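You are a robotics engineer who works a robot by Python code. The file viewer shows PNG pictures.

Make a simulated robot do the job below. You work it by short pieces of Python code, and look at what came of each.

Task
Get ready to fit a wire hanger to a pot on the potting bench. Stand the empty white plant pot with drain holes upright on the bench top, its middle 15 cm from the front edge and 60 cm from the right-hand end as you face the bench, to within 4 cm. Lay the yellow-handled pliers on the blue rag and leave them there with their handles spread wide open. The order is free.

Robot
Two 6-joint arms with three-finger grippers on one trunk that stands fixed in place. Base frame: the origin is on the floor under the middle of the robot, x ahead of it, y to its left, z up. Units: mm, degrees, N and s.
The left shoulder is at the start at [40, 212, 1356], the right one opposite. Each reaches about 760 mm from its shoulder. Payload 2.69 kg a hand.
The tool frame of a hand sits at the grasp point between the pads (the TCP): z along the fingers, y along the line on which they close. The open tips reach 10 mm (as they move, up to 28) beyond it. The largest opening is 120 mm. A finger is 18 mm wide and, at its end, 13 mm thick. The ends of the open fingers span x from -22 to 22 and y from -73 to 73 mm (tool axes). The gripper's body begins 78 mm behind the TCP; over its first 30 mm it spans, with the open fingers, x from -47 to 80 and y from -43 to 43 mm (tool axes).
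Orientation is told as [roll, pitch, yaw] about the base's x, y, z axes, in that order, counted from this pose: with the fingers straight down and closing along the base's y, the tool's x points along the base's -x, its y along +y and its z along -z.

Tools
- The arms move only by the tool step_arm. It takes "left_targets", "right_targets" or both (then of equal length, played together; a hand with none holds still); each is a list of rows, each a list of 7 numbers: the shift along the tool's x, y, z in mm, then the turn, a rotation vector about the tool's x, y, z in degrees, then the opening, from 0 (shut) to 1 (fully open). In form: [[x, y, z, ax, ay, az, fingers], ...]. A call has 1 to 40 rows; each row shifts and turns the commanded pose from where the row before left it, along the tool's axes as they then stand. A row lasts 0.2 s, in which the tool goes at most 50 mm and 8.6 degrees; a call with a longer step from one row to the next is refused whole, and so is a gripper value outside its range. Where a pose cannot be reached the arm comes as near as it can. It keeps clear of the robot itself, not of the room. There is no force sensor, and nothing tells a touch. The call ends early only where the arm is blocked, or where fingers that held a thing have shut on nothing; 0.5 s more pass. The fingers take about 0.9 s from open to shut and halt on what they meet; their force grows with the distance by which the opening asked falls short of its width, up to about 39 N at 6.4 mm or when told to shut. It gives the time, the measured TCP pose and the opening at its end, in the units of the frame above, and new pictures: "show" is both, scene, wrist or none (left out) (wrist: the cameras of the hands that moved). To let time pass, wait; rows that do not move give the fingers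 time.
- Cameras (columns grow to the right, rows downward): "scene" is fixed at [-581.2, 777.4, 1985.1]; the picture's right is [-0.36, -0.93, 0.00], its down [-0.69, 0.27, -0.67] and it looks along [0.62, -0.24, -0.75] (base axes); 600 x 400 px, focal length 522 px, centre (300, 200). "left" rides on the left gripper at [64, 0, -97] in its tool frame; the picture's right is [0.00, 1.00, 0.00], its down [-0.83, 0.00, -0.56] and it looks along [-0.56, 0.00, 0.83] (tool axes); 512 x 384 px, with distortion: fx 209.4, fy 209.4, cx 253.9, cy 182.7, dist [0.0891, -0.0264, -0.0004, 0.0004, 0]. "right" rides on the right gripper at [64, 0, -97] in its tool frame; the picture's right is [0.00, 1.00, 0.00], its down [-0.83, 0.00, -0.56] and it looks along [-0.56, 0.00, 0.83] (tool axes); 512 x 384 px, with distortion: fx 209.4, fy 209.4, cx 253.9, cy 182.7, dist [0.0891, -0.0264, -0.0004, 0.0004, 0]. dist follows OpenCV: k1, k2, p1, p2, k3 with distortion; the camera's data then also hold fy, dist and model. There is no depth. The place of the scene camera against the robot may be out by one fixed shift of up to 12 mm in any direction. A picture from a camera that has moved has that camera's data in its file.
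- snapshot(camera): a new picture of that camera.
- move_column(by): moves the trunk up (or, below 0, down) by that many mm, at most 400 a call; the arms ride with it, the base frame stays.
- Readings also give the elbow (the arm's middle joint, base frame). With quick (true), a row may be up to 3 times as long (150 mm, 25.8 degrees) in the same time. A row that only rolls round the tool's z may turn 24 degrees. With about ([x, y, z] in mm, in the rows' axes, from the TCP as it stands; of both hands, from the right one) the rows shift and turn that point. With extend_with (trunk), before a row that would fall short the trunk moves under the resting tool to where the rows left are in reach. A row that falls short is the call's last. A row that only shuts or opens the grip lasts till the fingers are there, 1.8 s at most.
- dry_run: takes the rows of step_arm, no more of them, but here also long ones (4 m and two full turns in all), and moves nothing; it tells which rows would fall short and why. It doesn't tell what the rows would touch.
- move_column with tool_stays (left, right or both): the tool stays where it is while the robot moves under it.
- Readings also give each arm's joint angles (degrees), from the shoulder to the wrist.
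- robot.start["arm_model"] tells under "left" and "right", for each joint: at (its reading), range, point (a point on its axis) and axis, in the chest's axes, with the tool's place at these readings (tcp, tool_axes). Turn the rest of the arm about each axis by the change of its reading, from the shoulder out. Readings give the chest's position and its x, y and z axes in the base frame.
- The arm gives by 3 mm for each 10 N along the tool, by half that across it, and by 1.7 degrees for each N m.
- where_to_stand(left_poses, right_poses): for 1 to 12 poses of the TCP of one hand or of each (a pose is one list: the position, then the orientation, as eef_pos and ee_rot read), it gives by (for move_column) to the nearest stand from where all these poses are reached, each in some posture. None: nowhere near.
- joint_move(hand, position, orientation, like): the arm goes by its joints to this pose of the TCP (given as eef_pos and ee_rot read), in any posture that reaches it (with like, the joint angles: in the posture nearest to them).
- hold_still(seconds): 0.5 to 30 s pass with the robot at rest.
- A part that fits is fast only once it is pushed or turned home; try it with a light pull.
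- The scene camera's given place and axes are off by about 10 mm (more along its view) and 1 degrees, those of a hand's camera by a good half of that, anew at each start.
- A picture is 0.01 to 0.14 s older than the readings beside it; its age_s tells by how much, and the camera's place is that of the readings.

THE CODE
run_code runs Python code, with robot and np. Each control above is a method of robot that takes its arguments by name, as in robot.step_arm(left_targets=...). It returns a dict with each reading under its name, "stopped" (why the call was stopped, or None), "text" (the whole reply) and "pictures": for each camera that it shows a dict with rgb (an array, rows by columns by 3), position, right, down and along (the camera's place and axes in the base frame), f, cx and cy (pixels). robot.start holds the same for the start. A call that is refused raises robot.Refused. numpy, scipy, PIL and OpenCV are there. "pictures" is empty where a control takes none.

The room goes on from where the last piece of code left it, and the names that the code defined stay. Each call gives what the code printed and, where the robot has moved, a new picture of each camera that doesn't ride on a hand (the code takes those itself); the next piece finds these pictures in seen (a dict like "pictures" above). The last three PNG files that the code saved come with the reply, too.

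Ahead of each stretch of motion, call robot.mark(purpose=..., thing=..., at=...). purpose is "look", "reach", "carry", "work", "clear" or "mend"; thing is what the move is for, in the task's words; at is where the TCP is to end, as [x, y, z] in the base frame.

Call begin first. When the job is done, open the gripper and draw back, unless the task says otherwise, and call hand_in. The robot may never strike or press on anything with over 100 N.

Request:
begin()

```text
The code runs in /workdir/runs/start0.
t: 0.0
left_eef_pos: [272.5, 378.2, 1140.5]
left_ee_rot: [0.0, 0.0, 0.0]
left_opening: 119.9
left_joint angles: [0.7, 90.8, 0.0, 128.4, 91.0, -90.0, 38.4]
left_elbow: [71.1, 506.0, 1359.7]
right_eef_pos: [553.3, -210.9, 1136.7]
right_ee_rot: [0.0, 0.1, -0.1]
right_opening: 120.0
right_joint angles: [69.8, 0.0, 0.0, 45.3, 0.0, -115.2, 0.0]
right_elbow: [324.3, -212.7, 1284.3]
trunk travel left (down, up): [-482.0, 15.0]
chest position: [-0.4, -0.7, 1355.6]
chest axes: [[1.0, 0.0, -0.0002], [0.0, 1.0, -0.0002], [0.0002, 0.0002, 1.0]]
at 0 s; pictures: scene
```

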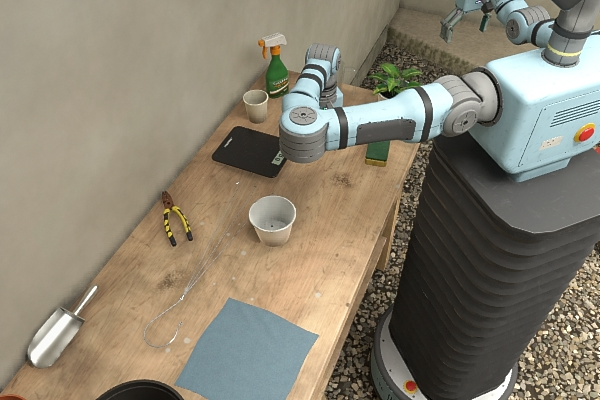

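```python
from PIL import Image
import cv2, json
print(robot.start.keys())
print(robot.start['text'])
print(robot.start['arm_model'])
S={}
for c in ['scene','left','right']:
    r=robot.snapshot(camera=c)
    p=r['pictures'][c]; S[c]=p
    print(c,{k:v for k,v in p.items() if k!='rgb'})
    Image.fromarray(p['rgb']).resize((p['rgb'].shape[1]*2,p['rgb'].shape[0]*2),Image.LANCZOS).save(f'{c}0.png')
```

```text
dict_keys(['stopped', 'text', 't', 'left_eef_pos', 'left_ee_rot', 'left_opening', 'left_joint angles', 'left_elbow', 'right_eef_pos', 'right_ee_rot', 'right_opening', 'right_joint angles', 'right_elbow', 'trunk travel left (down, up)', 'chest position', 'chest axes', 'pictures', 'arm_model'])
t: 0.0
left_eef_pos: [272.5, 378.2, 1140.5]
left_ee_rot: [0.0, 0.0, 0.0]
left_opening: 119.9
left_joint angles: [0.7, 90.8, 0.0, 128.4, 91.0, -90.0, 38.4]
left_elbow: [71.1, 506.0, 1359.7]
right_eef_pos: [553.3, -210.9, 1136.7]
right_ee_rot: [0.0, 0.1, -0.1]
right_opening: 120.0
right_joint angles: [69.8, 0.0, 0.0, 45.3, 0.0, -115.2, 0.0]
right_elbow: [324.3, -212.7, 1284.3]
trunk travel left (down, up): [-482.0, 15.0]
chest position: [-0.4, -0.7, 1355.6]
chest axes: [[1.0, 0.0, -0.0002], [0.0, 1.0, -0.0002], [0.0002, 0.0002, 1.0]]
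{'left': {'at': [0.66, 90.8, 0.0, 128.42, 91.03, -90.02, 38.42], 'range': [[-66.0, 170.0], [-23.0, 147.0], [0.0, 0.0], [2.0, 144.0], [-164.0, 164.0], [-115.0, 115.0], [-172.0, 172.0]], 'point': [[39.8, 147.1, 0.1], [39.8, 211.8, 0.1], [39.7, 299.8, 1.4], [67.4, 504.9, 4.6], [144.5, 479.1, 5.1], [271.8, 378.2, 5.2], [271.8, 378.2, -49.8]], 'axis': [[0.0, -1.0, -0.0002], [0.9999, 0.0, 0.0117], [0.0, 0.0, 0.0], [0.0117, 0.0141, -0.9998], [-0.7835, 0.6213, -0.0004], [-0.6213, -0.7835, -0.0002], [-0.0002, -0.0001, 1.0]], 'slides': [False, False, False, False, False, False, False], 'tcp': [271.9, 378.3, -215.2], 'tool_axes': [[-1.0, -0.0001, -0.0002], [-0.0001, 1.0, 0.0001], [0.0002, 0.0001, -1.0]]}, 'right': {'at': [69.79, 0.01, 0.0, 45.33, 0.02, -115.17, 0.03], 'range': [[-66.0, 170.0], [-23.0, 147.0], [0.0, 0.0], [2.0, 144.0], [-164.0, 164.0], [-115.0, 115.0], [-172.0, 172.0]], 'point': [[39.8, -147.6, 0.1], [39.8, -212.3, 0.1], [122.3, -212.3, -30.3], [324.4, -212.3, -75.1], [405.4, -212.3, -67.8], [552.5, -212.3, 1.2], [552.4, -212.3, -53.8]], 'axis': [[0.0, -1.0, -0.0002], [-0.3453, 0.0002, -0.9385], [0.0, 0.0, 0.0], [-0.0001, -1.0, -0.0001], [0.9053, -0.0001, 0.4247], [0.0, -1.0, -0.0004], [-0.0006, 0.0004, -1.0]], 'slides': [False, False, False, False, False, False, False], 'tcp': [552.3, -212.3, -219.2], 'tool_axes': [[-1.0, 0.0006, 0.0006], [0.0006, 1.0, 0.0004], [-0.0006, 0.0004, -1.0]]}}
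scene {'position': array([-581.2,  777.4, 1985.1]), 'right': array([-0.3633, -0.9317,  0.    ]), 'down': array([-0.695,  0.271, -0.666]), 'along': array([ 0.6205, -0.2419, -0.746 ]), 'f': 522.0, 'cx': 300.0, 'cy': 200.0, 'age_s': 0.085}
left {'position': array([ 208.1,  377.3, 1234.2]), 'right': array([ 0.0046,  1.    , -0.0012]), 'down': array([ 0.8311, -0.0031,  0.5561]), 'along': array([ 0.5561, -0.0036, -0.8311]), 'f': 209.4, 'cx': 253.9, 'cy': 182.7, 'fy': 209.4, 'dist': array([ 0.0891, -0.0264, -0.0004,  0.0004,  0.    ]), 'model': 'radial', 'age_s': 0.032}
right {'position': array([ 491.2, -212.9, 1231.9]), 'right': array([-4.5e-03,  1.0e+00, -2.0e-04]), 'down': array([0.8311, 0.0039, 0.5562]), 'along': array([ 0.5562,  0.0023, -0.8311]), 'f': 209.4, 'cx': 253.9, 'cy': 182.7, 'fy': 209.4, 'dist': array([ 0.0891, -0.0264, -0.0004,  0.0004,  0.    ]), 'model': 'radial', 'age_s': 0.02}
at 0 s; pictures: scene0.png, left0.png, right0.png
```

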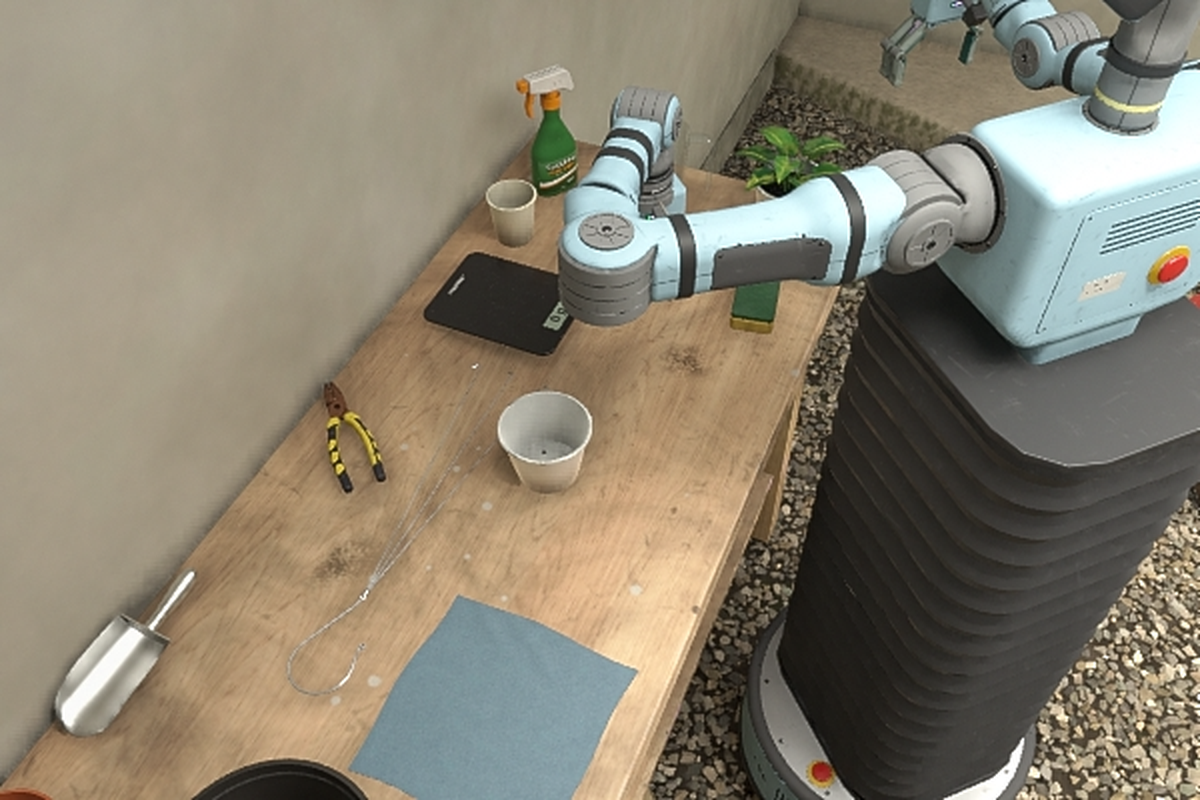

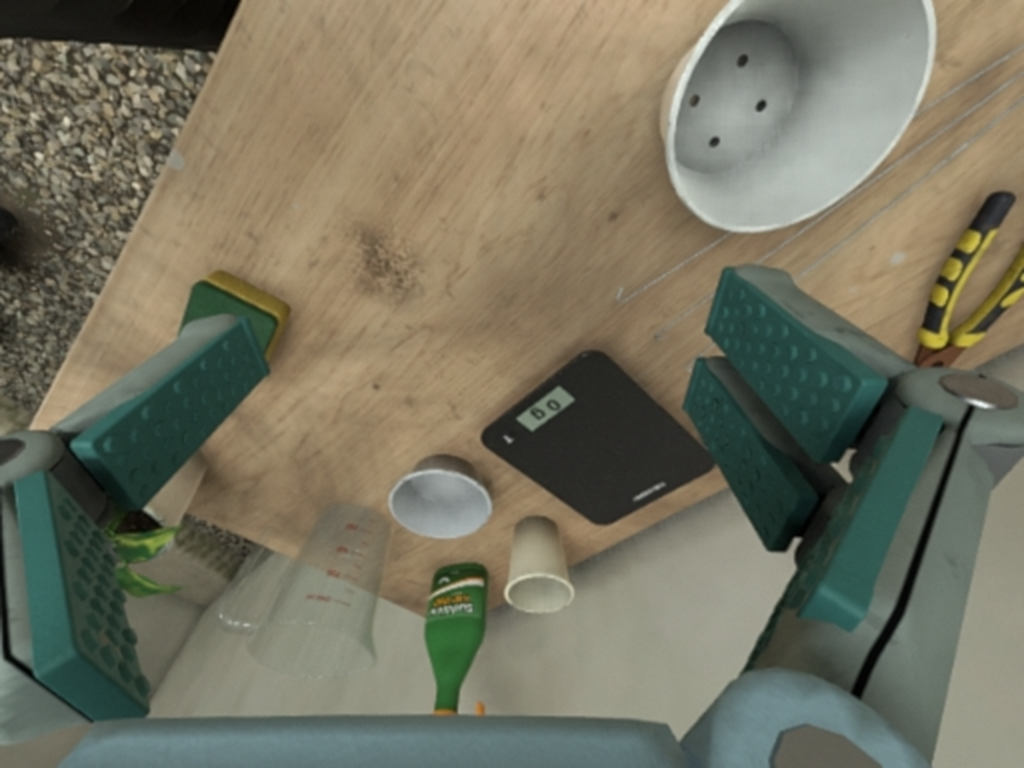

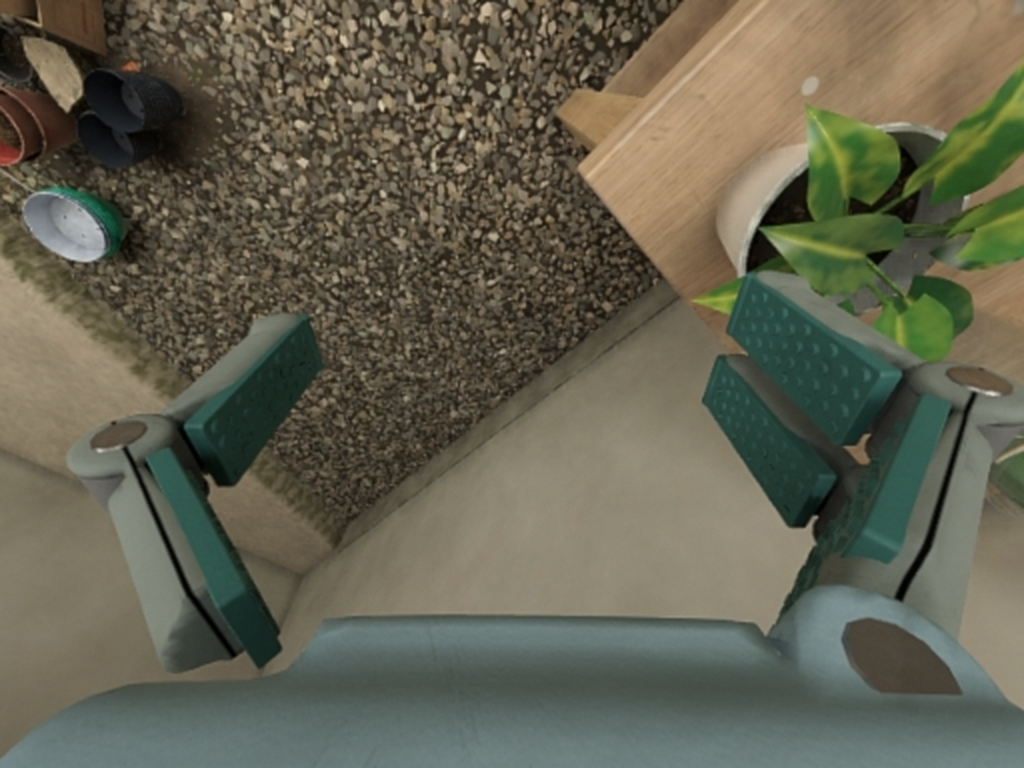

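```python
def crop(p,x0,y0,x1,y1,s,name,grid=10):
    im=Image.fromarray(p['rgb']).crop((x0,y0,x1,y1)).resize(((x1-x0)*s,(y1-y0)*s),Image.BICUBIC)
    a=np.array(im).copy()
    if grid:
        for x in range((x0//grid+1)*grid,x1,grid):
            X=int((x-x0+0.5)*s); cv2.line(a,(X,0),(X,8),(255,0,0),1); cv2.putText(a,str(x),(X-12,20),cv2.FONT_HERSHEY_SIMPLEX,0.35,(255,0,0),1)
        for y in range((y0//grid+1)*grid,y1,grid):
            Y=int((y-y0+0.5)*s); cv2.line(a,(0,Y),(8,Y),(255,0,0),1); cv2.putText(a,str(y),(10,Y+4),cv2.FONT_HERSHEY_SIMPLEX,0.35,(255,0,0),1)
        for x in range((x0//grid+1)*grid,x1,grid):
            for y in range((y0//grid+1)*grid,y1,grid):
                cv2.circle(a,(int((x-x0+0.5)*s),int((y-y0+0.5)*s)),1,(255,0,0),-1)
    Image.fromarray(a).save(name)
def ray(p,u,v):
    if 'dist' in p:
        K=np.array([[p['f'],0,p['cx']],[0,p['fy'],p['cy']],[0,0,1]])
        x,y=cv2.undistortPointsIter(np.array([[[u,v]]],float),K,np.array(p['dist'],float),None,None,(3,100,1e-9))[0,0]
    else:
        x=(u-p['cx'])/p['f'];y=(v-p['cy'])/p['f']
    d=np.array(p['along'])+x*np.array(p['right'])+y*np.array(p['down'])
    return np.array(p['position'],float),d/np.linalg.norm(d)
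def onz(p,u,v,z):
    o,d=ray(p,u,v); return o+d*(z-o[2])/d[2]
def proj(p,P):
    q=np.atleast_2d(np.array(P,float))-p['position']
    z=q@p['along'];x=q@p['right']/z;y=q@p['down']/z
    if 'dist' in p:
        k1,k2,p1,p2,k3=p['dist'];r2=x*x+y*y;g=1+k1*r2+k2*r2*r2
        x,y=x*g+2*p1*x*y+p2*(r2+2*x*x),y*g+p1*(r2+2*y*y)+2*p2*x*y
    return np.squeeze(np.stack([p['cx']+p['f']*x,p['cy']+p['f']*y],-1))
def tri(*obs):
    A=np.zeros((3,3));b=np.zeros(3);R=[]
    for p,u,v in obs:
        o,d=ray(p,u,v);M=np.eye(3)-np.outer(d,d);A+=M;b+=M@o;R.append((o,M))
    X=np.linalg.solve(A,b)
    return X,[round(float(np.linalg.norm(M@(X-o))),1) for o,M in R]
np.set_printoptions(precision=1,suppress=True)
crop(S['scene'],140,165,310,275,7,'a.png')
crop(S['left'],320,0,512,200,5,'b.png')
crop(S['scene'],200,20,440,190,5,'c.png')
```

```text
at 0 s; pictures: a.png, b.png, c.png
```

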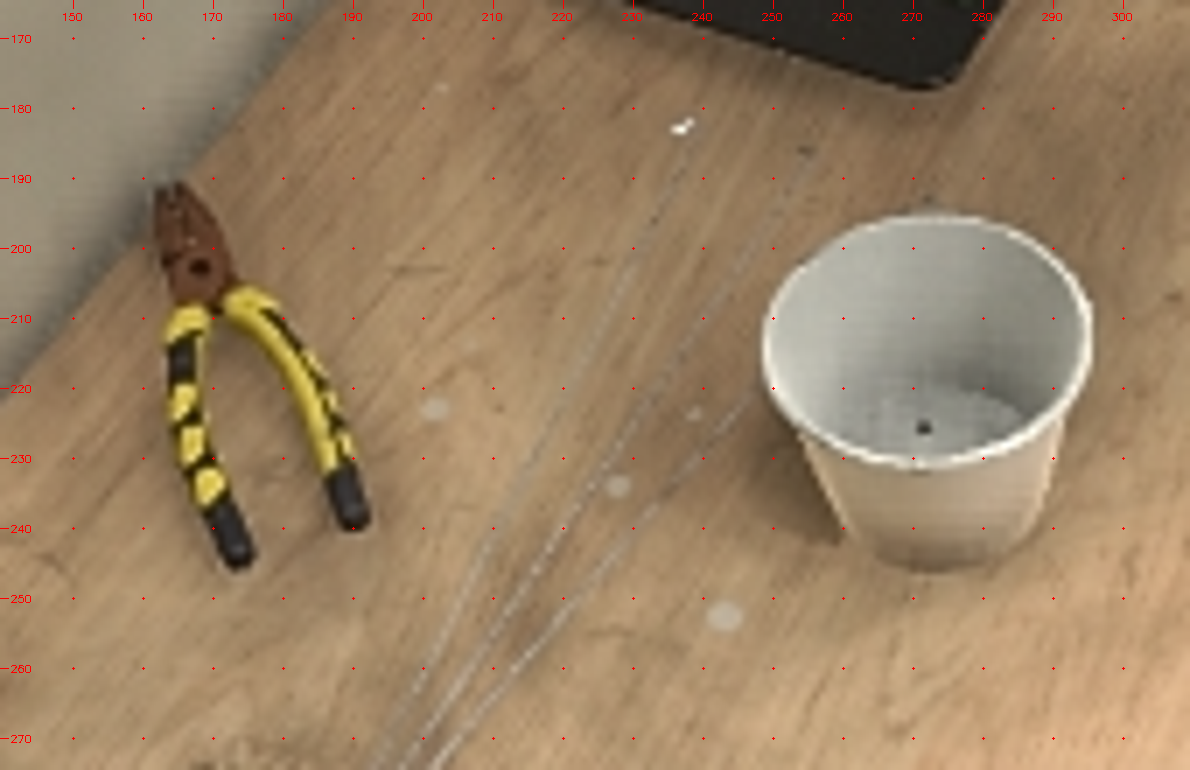

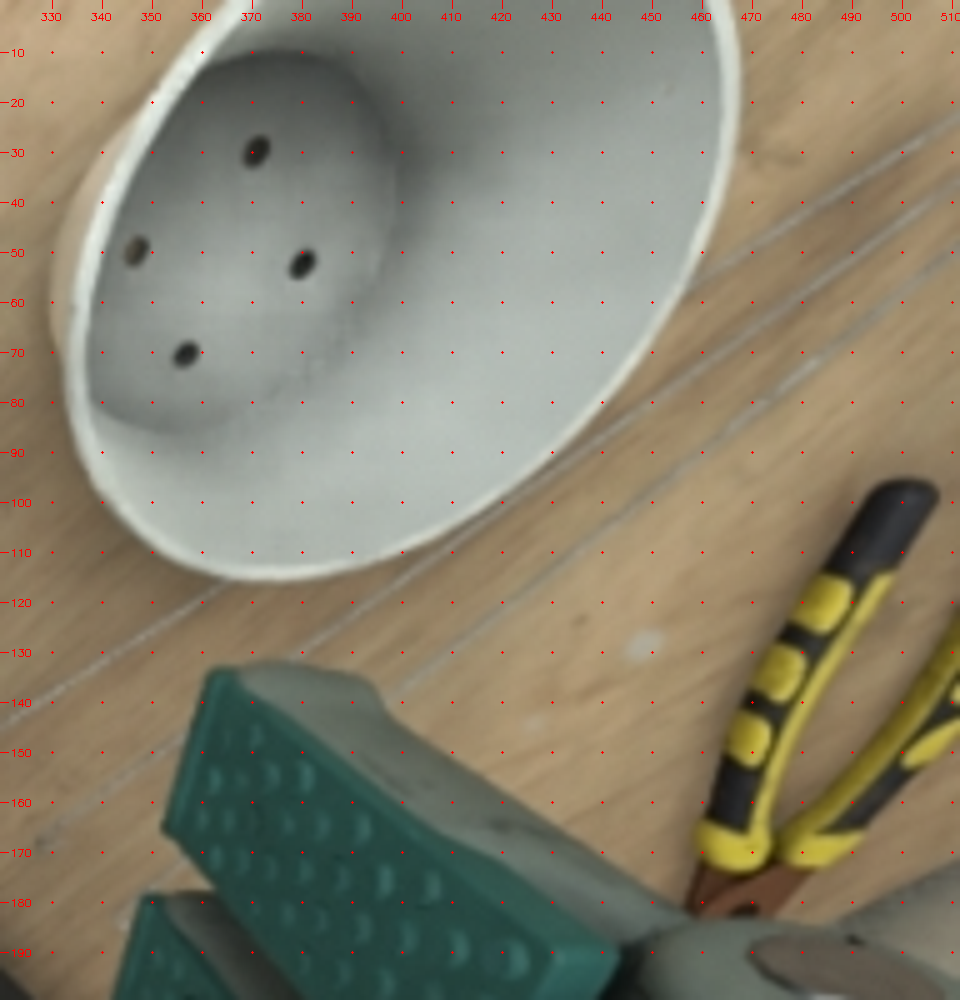

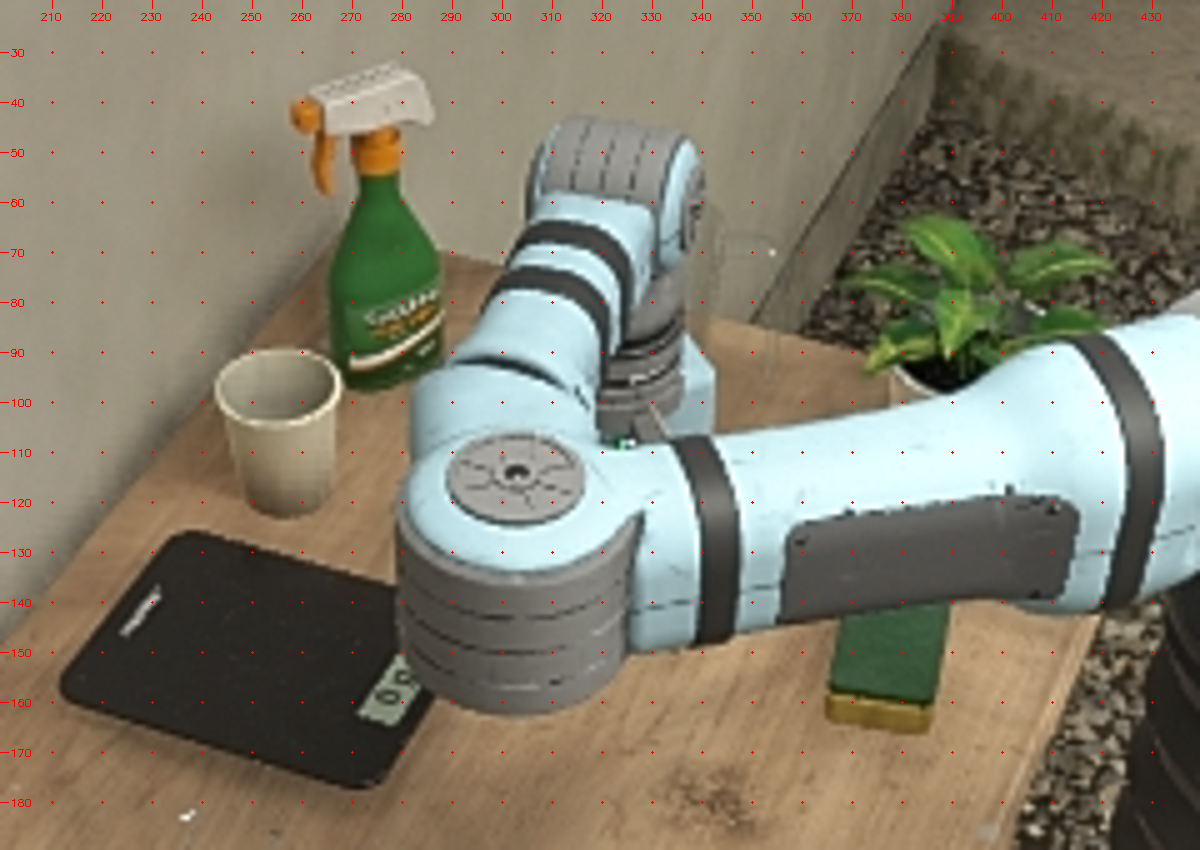

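```python
sc,L,Rr=S['scene'],S['left'],S['right']
print('spot',tri((sc,201.7,223),(L,448.3,128.5)))
print('dark spot',tri((sc,254.7,186),(L,306.5,107.5)))
print('dark spot',tri((sc,307.3,207),(L,306.5,107.5)))
print('edge spot',tri((sc,397,186),(L,87.5,80)))
print('soil',tri((sc,341,179),(L,191,130)))
print('handle end',tri((sc,190.3,238.5),(L,501,99)))
print('scale corner',tri((sc,272,176.5),(L,296,176)))
print('scale corner',tri((sc,237,126),(L,301,261)))
print('sponge corner',tri((sc,385,160.5),(L,99,140)))
print('hole',tri((sc,271.6,225.6),(L,356.7,70.3)))
print('pivot',tri((sc,168,202.7),(L,468,183)))
crop(L,0,0,330,340,3,'a.png',20)
crop(Rr,260,0,512,200,4,'b.png',10)
crop(sc,160,250,380,400,5,'c.png',10)
```

```text
spot (array([342.9, 697.9, 886.5]), [7.1, 7.1])
dark spot (array([318.7, 496.2, 952.3]), [60.9, 60.9])
dark spot (array([272.7, 437. , 938.7]), [14.6, 14.6])
edge spot (array([256.1, 158.6, 918.9]), [0.4, 0.4])
soil (array([313.4, 297.2, 946.1]), [9.0, 9.0])
handle end (array([295.2, 739.5, 896.7]), [6.1, 6.1])
scale corner (array([433.5, 462.5, 890. ]), [9.7, 9.7])
scale corner (array([694.1, 497.2, 888.4]), [5.8, 5.8])
sponge corner (array([322. , 168.6, 961.1]), [0.8, 0.8])
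hole (array([252.8, 524.5, 902.5]), [9.4, 9.4])
pivot (array([440.5, 769.6, 898.2]), [4.5, 4.5])
at 0 s; pictures: a.png, b.png, c.png
```

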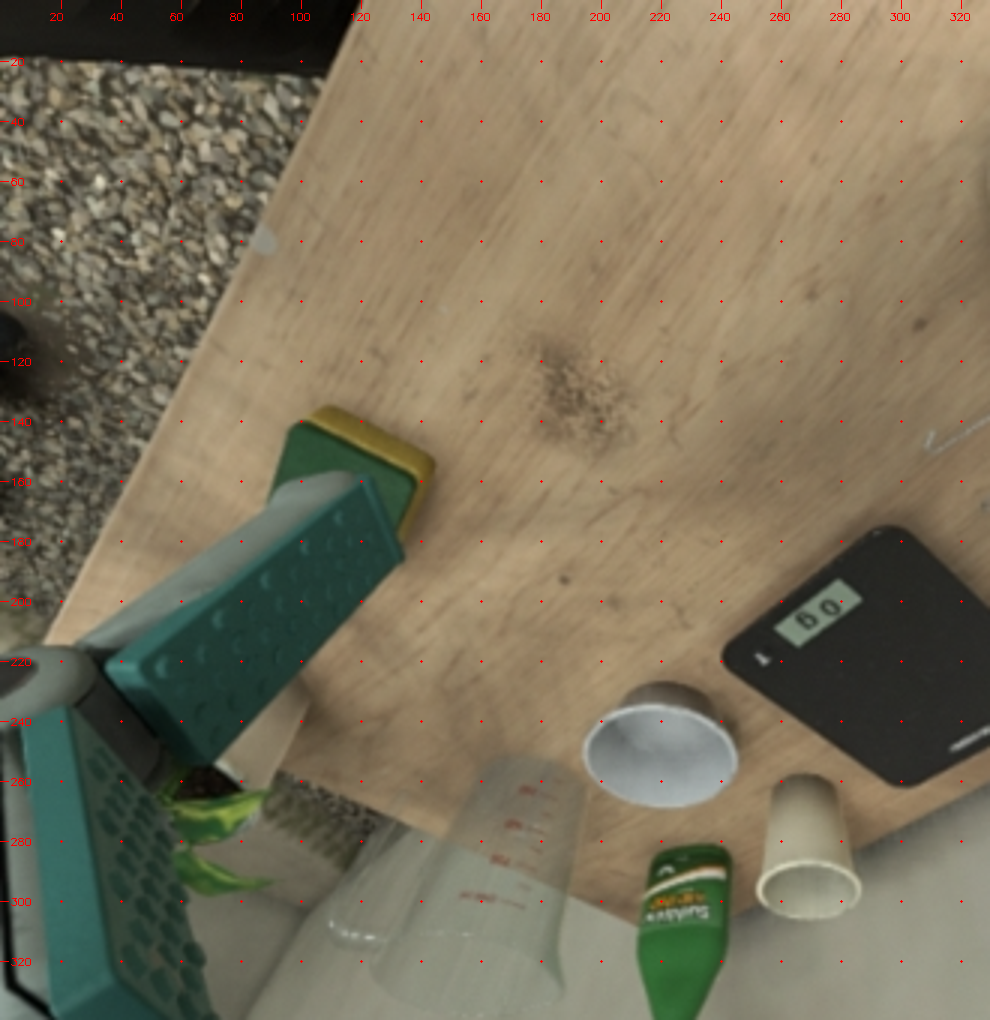

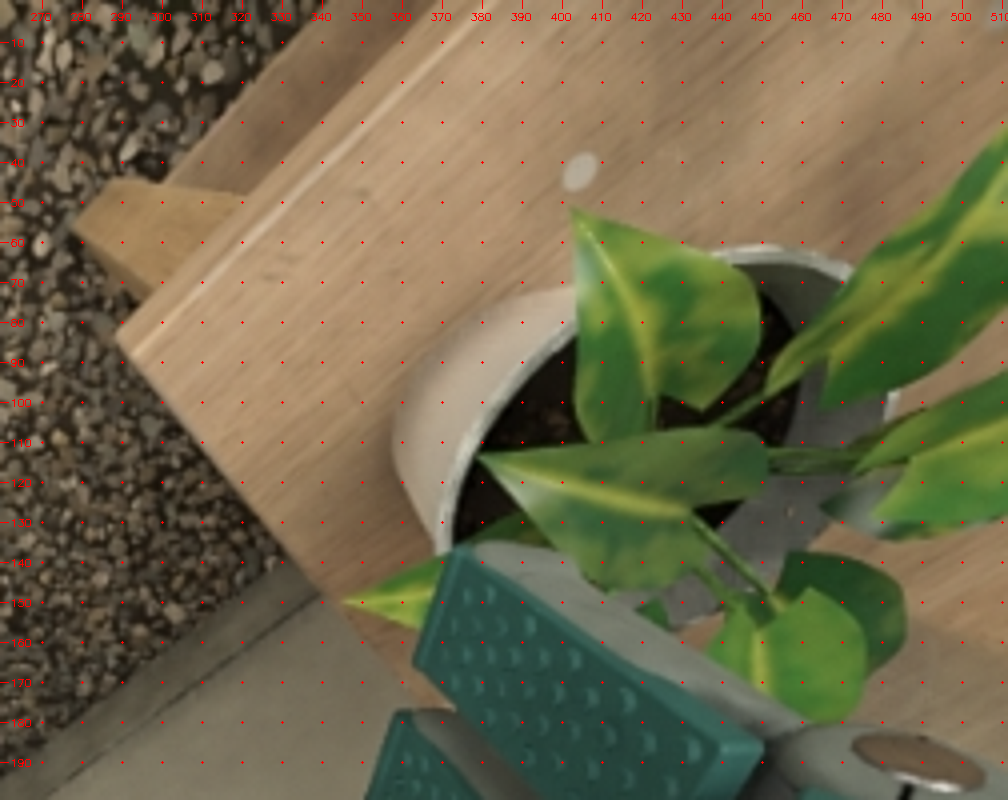

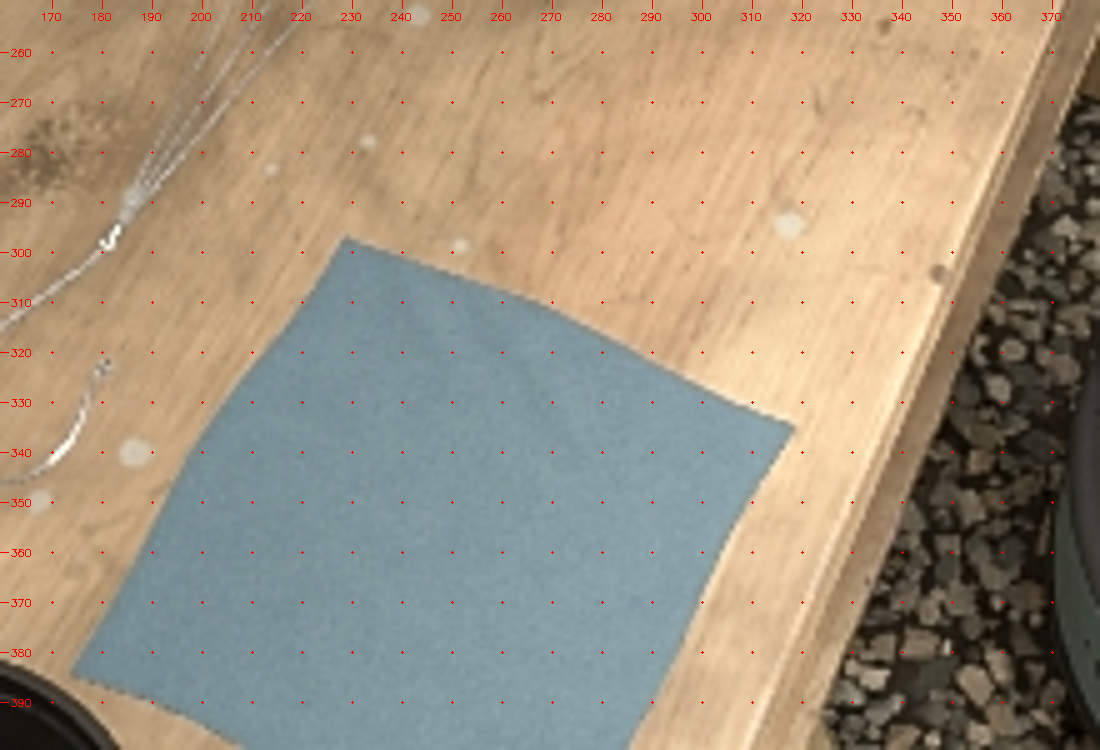

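```python
def ortho(p,z,x0=-300,x1=1000,y0=-300,y1=1100,res=1.3,grid=100):
    xs=np.arange(x1,x0,-res);ys=np.arange(y1,y0,-res)
    Y,X=np.meshgrid(ys,xs)
    P=np.stack([X.ravel(),Y.ravel(),np.full(X.size,z)],1)
    uv=proj(p,P).reshape(X.shape+(2,)).astype(np.float32)
    q=P-p['position'];zz=q@p['along']
    bad=((zz/np.linalg.norm(q,axis=1))<0.5).reshape(X.shape)
    a=cv2.remap(p['rgb'],uv[...,0],uv[...,1],cv2.INTER_CUBIC);a[bad]=0
    if grid:
        for x in range(int(np.ceil(x0/grid))*grid,int(x1),grid):
            r=int((x1-x)/res);cv2.putText(a,f'x{x}',(0,r+4),cv2.FONT_HERSHEY_SIMPLEX,0.4,(255,0,0),1)
            for y in range(int(np.ceil(y0/grid))*grid,int(y1),grid):
                c=int((y1-y)/res);cv2.circle(a,(c,r),1,(255,0,0),-1)
        for y in range(int(np.ceil(y0/grid))*grid,int(y1),grid):
            c=int((y1-y)/res);cv2.putText(a,f'y{y}',(c-15,12),cv2.FONT_HERSHEY_SIMPLEX,0.4,(255,0,0),1)
    return a
for n,p in S.items(): Image.fromarray(ortho(p,900)).save(f'o_{n}.png')
```

```text
at 0 s; pictures: o_scene.png, o_left.png, o_right.png
```

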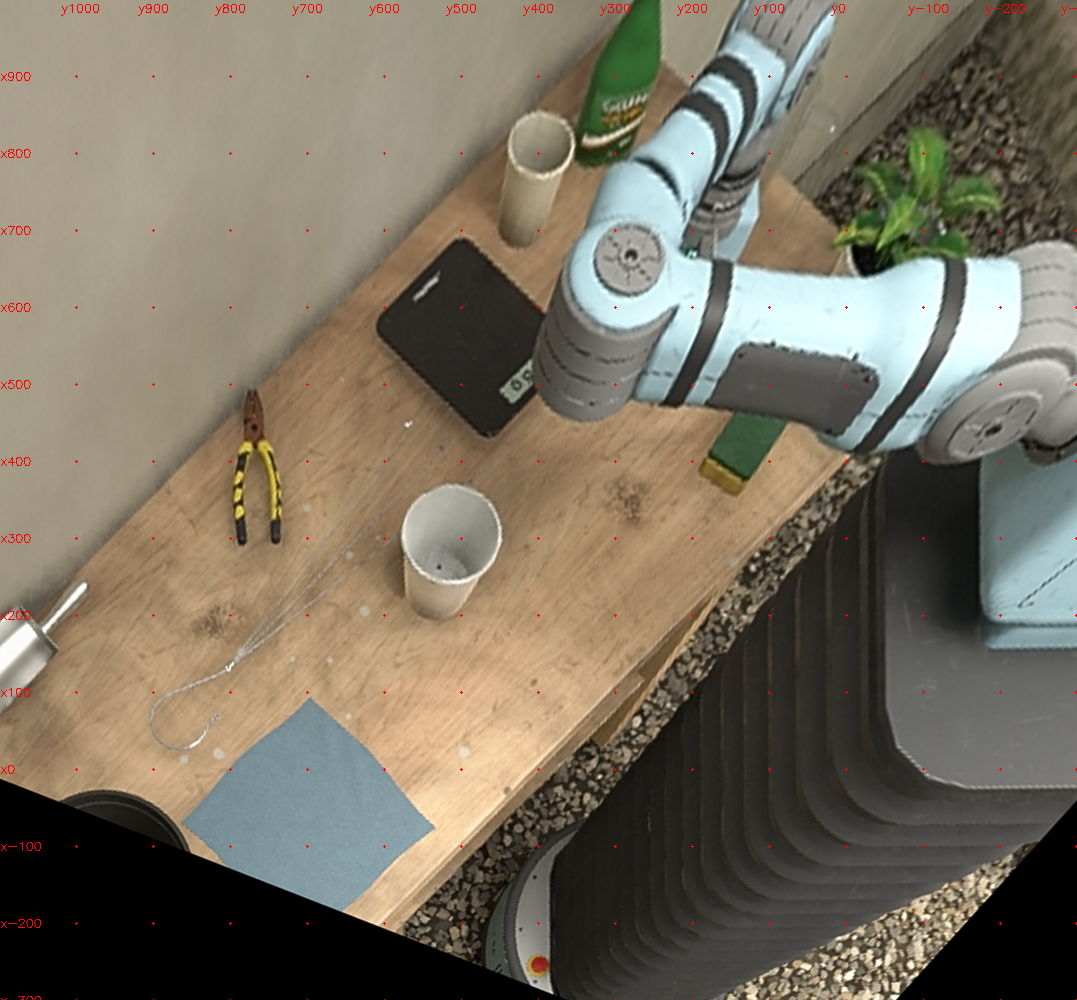

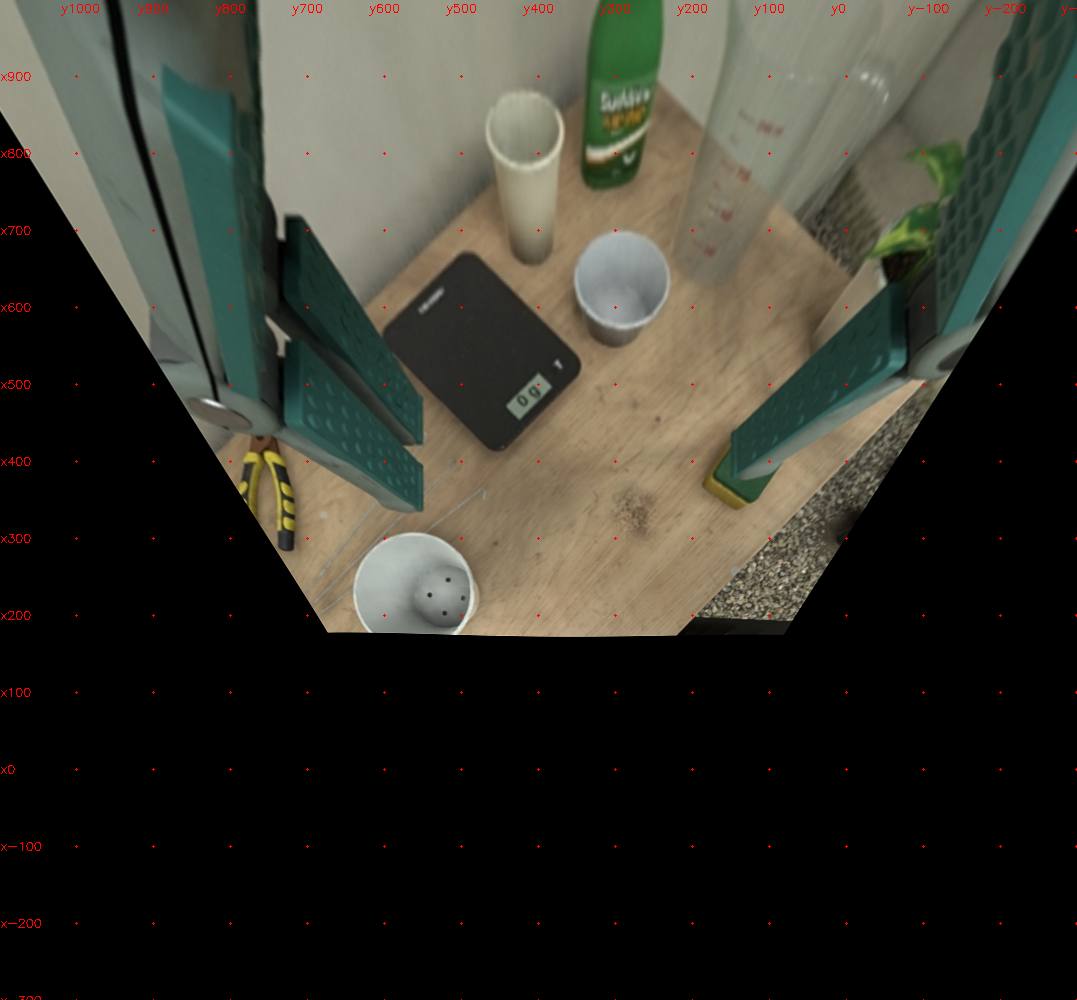

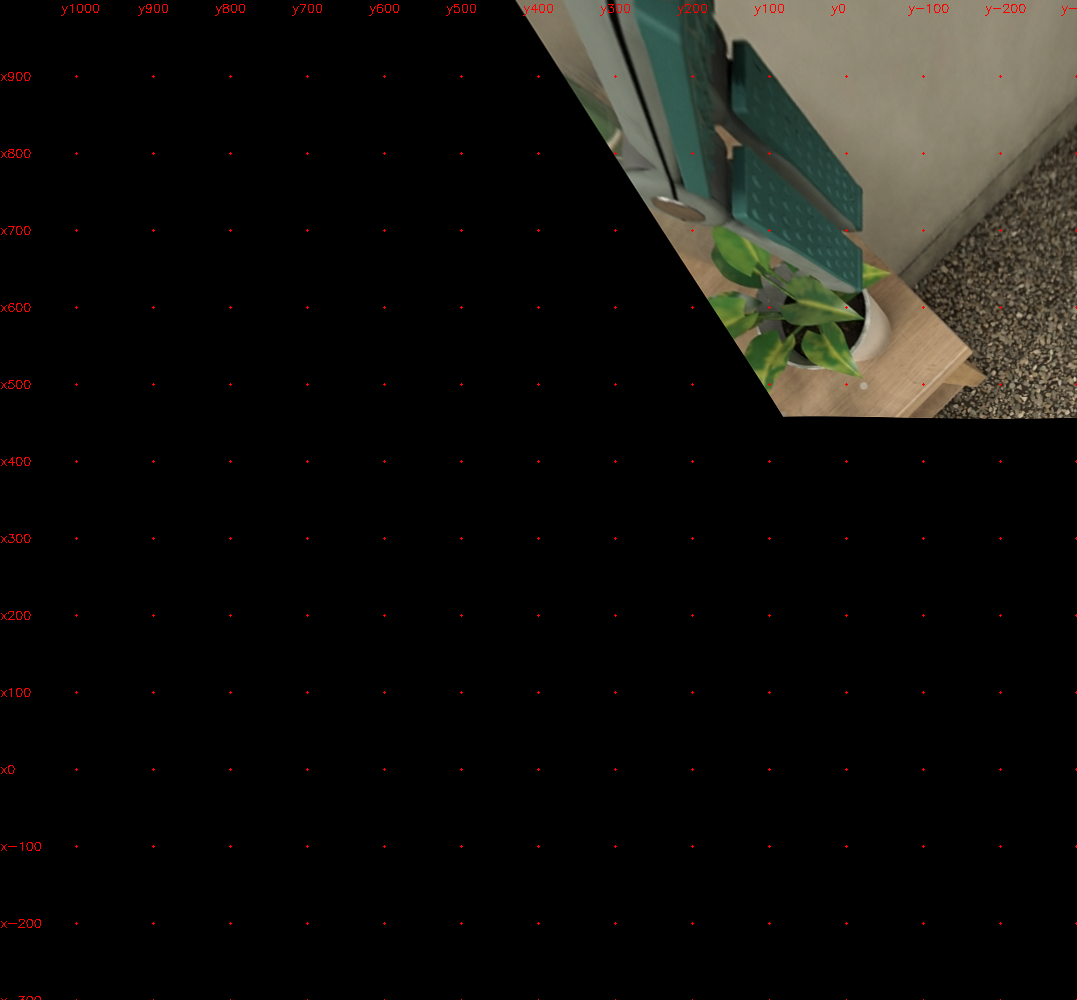

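```python
from scipy.spatial.transform import Rotation as Rot
from scipy.optimize import least_squares
from scipy.ndimage import map_coordinates, gaussian_filter
def adj(p,x):
    # x: shift (camera axes, mm), rotation (camera axes, deg)
    M=np.stack([p['right'],p['down'],p['along']],1); U,_,Vt=np.linalg.svd(M); M=U@Vt
    q=dict(p); q['position']=p['position']+M@x[:3]; M2=M@Rot.from_rotvec(np.radians(x[3:6])).as_matrix()
    q['right'],q['down'],q['along']=M2.T; return q
plane_pairs=[((201.7,223),(448.3,128.5),0),((307.3,207),(306.3,107.7),0),((397,186),(87.5,80),0),((254.7,186),(328,168),1),((341,179),(192,132),0),((271.6,225.6),(356.7,70.3),3),((190.3,238.5),(501,99),8)]
rimL=[(366,0),(355,14),(346,28),(340,43),(336.5,58),(335,72),(336.5,86),(341,98),(350,108),(362,113),(376,114),(390,112.5),(405,107.5),(420,99),(435,86),(447,71),(457,54),(463.5,35),(465.5,18),(463,2)]
rimS=[(249,214),(251,206.5),(256,201),(263,197),(272,195.6),(281,196.5),(288,200),(293,205),(295,211),(293.5,219),(288,225.5),(280,229.7),(271,231),(262,229.3),(255,225),(250.5,219.5)]
frontL=[(120,0),(109,25),(88,68),(68,110),(47,153),(27,191)]
frontR=[(293,88),(320,61),(350,32),(380,4)]
frontS=[(369,255),(350,300),(331,345),(311,395)]
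endR=[(300,97),(320,123),(335,143),(360,172)]
endL=[(95,258),(120,268),(145,278),(205,304)]
endS=[(290,70.5),(345,84),(370,90.3)]
def res0(x,pr=False):
    s=adj(sc,x[:6]);l=adj(L,x[6:12]);r=adj(Rr,x[12:18]);z=x[18];cx,cy,ang=x[19:22];px,py,pz,prad=x[22:26]
    n=np.array([np.cos(np.radians(ang)),np.sin(np.radians(ang))]);t=np.array([-n[1],n[0]])
    out=[x[:3]/12,x[3:6]/0.7,x[6:9]/4,x[9:12]/0.4,x[12:15]/4,x[15:18]/0.4]
    for a,b,h in plane_pairs: out.append((onz(s,*a,z+h)-onz(l,*b,z+h))[:2]/2.5)
    for cam,pts in((l,frontL),(r,frontR),(s,frontS)):
        out.append([(onz(cam,*q,z)[:2]-[cx,cy])@n/2.5 for q in pts])
    for cam,pts,sg in((l,endL,5),(r,endR,2.5),(s,endS,4)):
        out.append([(onz(cam,*q,z)[:2]-[cx,cy])@t/sg for q in pts])
    for cam,pts,sg in((l,rimL,1),(s,rimS,2)):
        out.append([(np.linalg.norm(onz(cam,*q,pz)[:2]-[px,py])-prad)/sg for q in pts])
    if pr:
        for o in out: print(np.array(o))
    return np.concatenate(out)
x0=np.r_[np.zeros(18),900,540,-160,45,225,520,995,57]
f=least_squares(res0,x0);X0=f.x;res0(X0,True)
print(X0[:6],X0[6:12],X0[12:18],X0[18:]);print(np.sqrt(np.diag(np.linalg.inv(f.jac.T@f.jac)))[18:])
a=np.radians(X0[21]);n=np.array([np.cos(a),np.sin(a)]);t=np.array([-n[1],n[0]])
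print('target',X0[19:21]+150*n+600*t)
```

```text
[1.7 1.3 2.2]
[ 1.  -0.3  1.2]
[-1.   1.4  0. ]
[-1.5 -1.1  0.4]
[ 1.6 -0.9 -0.7]
[ 0.6  1.2 -0.2]
[-1.2  2.2]
[ -7.2 -19.6]
[-1.4  1.9]
[1.1 1.7]
[2.7 2.6]
[1.2 0.9]
[-1.9  1.6]
[-0.6 -0.3 -0.5 -0.2  0.3  0.4]
[-0.2 -0.3 -0.1  0.4]
[ 0.6  0.5  0.5 -0.4]
[0.1 0.3 0.7 0.8]
[ 0.2 -0.2 -0.8 -0.4]
[-0.4  0.2  0.7]
[ 1.9  1.4  1.5  0.7 -0.2 -0.2 -0.2  0.1  0.2 -0.5 -1.2 -0.4  0.5  1.1
  0.9  0.2  0.  -0.3 -0.4 -0.6]
[ 0.3  0.6  0.5  0.7 -0.2 -0.4 -1.3 -1.6 -1.9 -1.8 -1.3 -0.7 -0.3 -0.3
 -0.6 -0.1]
[20.6 16.  26.2  0.7 -0.2  0.8] [-3.9  5.8  0.2 -0.6 -0.4  0.2] [ 6.3 -3.6 -2.8  0.3  0.5 -0.1] [ 899.6  543.1 -147.5   44.8  234.5  515.1  979.9   58.7]
[5.1 4.3 4.1 0.3 3.4 4.  4.7 0.6]
target [226.3 383.7]
at 0 s; pictures: none, as the robot has not moved
```

```python
plane_pairs.pop(1)
f=least_squares(res0,x0);X0=f.x;res0(X0,True)
print(X0[:6],X0[6:12],X0[12:18],X0[18:]);print(np.sqrt(np.diag(np.linalg.inv(f.jac.T@f.jac)))[18:])
a=np.radians(X0[21]);n=np.array([np.cos(a),np.sin(a)]);t=np.array([-n[1],n[0]])
print('target',X0[19:21]+150*n+600*t)
s_=adj(sc,X0[:6]);l_=adj(L,X0[6:12]);zb=X0[18]
print('holes',[onz(l_,*q,zb+3) for q in [(371,30),(347,49.7),(380,52.2),(356.7,70.3)]])
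print('inner base',[onz(l_,*q,zb+3) for q in [(375,10),(398,40),(355,86),(385,70)]])
print('outer base',[onz(l_,*q,zb) for q in [(330,55),(337,32)]],[onz(s_,*q,zb) for q in [(273,246),(261,241),(286,240)]])
for nme,q,h in [('tip',(163.5,191),5),('pivot',(168,202.7),10),('h1',(190.3,239),8),('h2',(173.6,244.5),8),('rag',(229,297),2),('rag',(319,335),2),('rag',(174,385),2),('back',(140,224),0),('back',(190,165),0)]: print(nme,onz(s_,*q,zb+h))
AM=robot.start['arm_model']['left']
def fk(q,chest):
    T=np.eye(4);pts=[]
    for i in range(7):
        p=np.array(AM['point'][i]);pts.append(T[:3,:3]@p+T[:3,3]+chest)
        ax=np.array(AM['axis'][i])
        if np.linalg.norm(ax)<.5: continue
        R=Rot.from_rotvec(ax/np.linalg.norm(ax)*np.radians(q[i]-AM['at'][i])).as_matrix()
        Ti=np.eye(4);Ti[:3,:3]=R;Ti[:3,3]=p-R@p;T=T@Ti
    return T[:3,:3]@np.array(AM['tcp'])+T[:3,3]+chest,T[:3,:3]@np.array(AM['tool_axes']).T,pts
idx=[0,1,3,4,5,6];rg=np.array(AM['range'])[idx]
def ik(P,R,chest,q0):
    def e(v):
        q=np.zeros(7);q[idx]=v;p,r,_=fk(q,chest)
        return np.r_[p-P,200*Rot.from_matrix(r@R.T).as_rotvec()]
    f=least_squares(e,np.clip(np.array(q0)[idx],rg[:,0]+.01,rg[:,1]-.01),bounds=(rg[:,0],rg[:,1]))
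    q=np.zeros(7);q[idx]=f.x;return q,np.linalg.norm(f.fun),fk(q,chest)[2]
R0=np.diag([-1.,1,-1])
def RM(rpy): return Rot.from_euler('xyz',rpy,degrees=True).as_matrix()@R0
def RPY(R): return Rot.from_matrix(R@R0).as_euler('xyz',degrees=True)
ch=np.array(robot.start['chest position'])
q=AM['at']
for P,o in [((232,570,1060),(-13,0,0)),((232,565,980),(-13,0,0)),((226,435,980),(-13,0,0)),((232,462,980),(13,0,0)),((226,330,980),(13,0,0))]:
    q,e,pts=ik(np.array(P),RM(o),ch,q);print(P,o,q,round(e,1),pts[3],pts[5])
```

```text
[ 1.   0.2 -0.4]
[-0.3  0.3  0.8]
[0.1 0.8 0.5]
[-0.8 -1.1 -0.4]
[ 0.2 -0.6 -0.3]
[ 0.4  0.5 -0.6]
[-1.   0.5]
[-2.  -0.6]
[ 0.7 -0.5]
[2.1 0.1]
[ 1.4 -1.3]
[-1.4 -0. ]
[-0.4 -0.2 -0.4 -0.2  0.3  0.3]
[-0.3 -0.3  0.1  0.7]
[-0.4  0.1  0.5  0.1]
[-0.6 -0.3  0.3  0.8]
[ 0.6  0.1 -0.6 -0.5]
[0.  0.1 0.3]
[ 1.2  0.8  0.9  0.2 -0.6 -0.5 -0.3  0.1  0.3 -0.3 -1.  -0.2  0.7  1.2
  1.   0.2  0.  -0.4 -0.6 -0.8]
[-0.  -0.  -0.2  0.1 -0.4 -0.2 -0.6 -0.4 -0.6 -0.5 -0.3  0.   0.1 -0.2
 -0.6 -0.4]
[11.8  2.7 -5.3 -0.2  0.2  0.5] [ 0.3  3.1  1.9 -0.3 -0.5 -0.2] [ 0.7 -2.4 -1.1  0.1  0.2 -0.2] [ 887.5  548.8 -154.    45.2  231.   519.1  974.7   59.1]
[5.2 4.4 4.1 0.3 3.5 4.  4.7 0.6]
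target [228.4 375. ]
holes [array([209.2, 523.7, 890.5]), array([229. , 499.1, 890.5]), array([233.2, 543.3, 890.5]), array([253.3, 518.8, 890.5])]
inner base [array([190.1, 522.1, 890.5]), array([220.8, 561.4, 890.5]), array([273.3, 522.2, 890.5]), array([254.2, 557.3, 890.5])]
outer base [array([234.4, 478.8, 887.5]), array([209.9, 482.3, 887.5])] [array([193.6, 534.6, 887.5]), array([220.8, 558.4, 887.5]), array([199.2, 496.1, 887.5])]
tip [489.9 759.1 892.5]
pivot [436.4 756.8 897.5]
h1 [290.6 729.9 895.5]
h2 [289.3 774.5 895.5]
rag [ 88.3 685.5 889.5]
rag [-84.6 523.3 889.5]
rag [-75.6 857.  889.5]
back [398.2 843.7 887.5]
back [570.1 663.  887.5]
(232, 570, 1060) (-13, 0, 0) [-22.3  90.    0.   63.9 112.4 -80.2 -31.3] 17.4 [  65.   504.2 1345.3] [ 252.3  634.1 1268.7]
(232, 565, 980) (-13, 0, 0) [-20.5  78.3   0.   67.  100.  -72.5 -29. ] 0.0 [  44.5  498.2 1290.6] [ 231.9  614.5 1194.8]
(226, 435, 980) (-13, 0, 0) [-39.2  90.    0.  101.4  98.  -52.6   3.6] 15.8 [  60.8  504.2 1338.3] [ 246.6  484.3 1186.8]
(232, 462, 980) (13, 0, 0) [-44.3  95.5   0.  118.8  56.9 -58.6  45.9] 0.0 [  78.8  502.9 1356.5] [ 231.9  412.3 1194.7]
(226, 330, 980) (13, 0, 0) [-66.  144.4   0.  136.2  38.6 -38.9 113.1] 14.2 [ 268.4  381.6 1427.5] [ 230.1  292.5 1207.4]
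at 0 s; pictures: none, as the robot has not moved
```

```python
from scipy.spatial.transform import Slerp
from scipy.interpolate import PchipInterpolator
CP=np.array(robot.start['left_eef_pos'],float);CR=RM(robot.start['left_ee_rot']);CG=1.0
last=robot.start;PICS=[(L,robot.start)]
def plan(wps,step=35,rstep=6.5,nmin=2,ease=True):
    Ps=[CP]+[np.array(w[0],float) for w in wps];Rs=[CR]+[w[1] for w in wps];Gs=[CG]+[w[2] for w in wps]
    s=[0]
    for i in range(1,len(Ps)):
        s.append(s[-1]+max(np.linalg.norm(Ps[i]-Ps[i-1])/step,np.degrees(Rot.from_matrix(Rs[i-1].T@Rs[i]).magnitude())/rstep,1e-3))
    N=max(nmin,int(np.ceil(s[-1]*(1.25 if ease else 1))))
    u=np.arange(1,N+1)/N
    if ease: u=0.5*u+0.5*(3*u*u-2*u**3)
    u=np.clip(u*s[-1],0,s[-1])
    P=PchipInterpolator(s,np.array(Ps))(u);R=Slerp(s,Rot.from_matrix(np.array(Rs)))(u).as_matrix();G=np.interp(u,s,Gs)
    rows=[];p,r=CP,CR
    for i in range(N):
        rows.append([float(v) for v in np.r_[r.T@(P[i]-p),np.degrees(Rot.from_matrix(r.T@R[i]).as_rotvec()),G[i]]]);p,r=P[i],R[i]
    return rows,P,R,G
def go(wps,show='wrist',**k):
    global CP,CR,CG,last
    rows,P,R,G=plan(wps,**k)
    r=robot.step_arm(left_targets=rows,**({'show':show} if show else {}));last=r
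    CP,CR,CG=P[-1],R[-1],G[-1]
    print('stopped',r['stopped'],'cmd',CP,RPY(CR),'meas',r['left_eef_pos'],r['left_ee_rot'],r['left_opening'],r['left_joint angles'],r['chest position'])
    if r['stopped']: print(r['text'])
    if 'left' in r['pictures']:
        p=r['pictures']['left'];PICS.append((p,r));Image.fromarray(p['rgb']).resize((1024,768),Image.LANCZOS).save('w.png')
    return r
potc=np.array([231,520.]);phi=np.radians(-60);u_=np.array([np.cos(phi),np.sin(phi)])
Rp=RM((11.6,0,30));Pp=np.r_[potc+58*u_,972]
wps=[(Pp-80*Rp[:,2],Rp,0.36)]
rows,*_=plan(wps+[(Pp,Rp,.36),(Pp+[0,0,30],Rp,0),(Pp+[-3,-145,30],Rp,0),(Pp+[-3,-145,0],Rp,0)])
print(robot.dry_run(left_targets=rows)['text'])
```

```text
left hand would fall short: row 2, 14, 15, 17 (row 2: the arm can't take that pose from this posture; short by 15.0 mm and 4.0 degrees; the last pose is in reach with the trunk moved by -150.0 mm; with extend_with the robot looks for a place from which the rows are in reach)
at 0 s; pictures: scene
```

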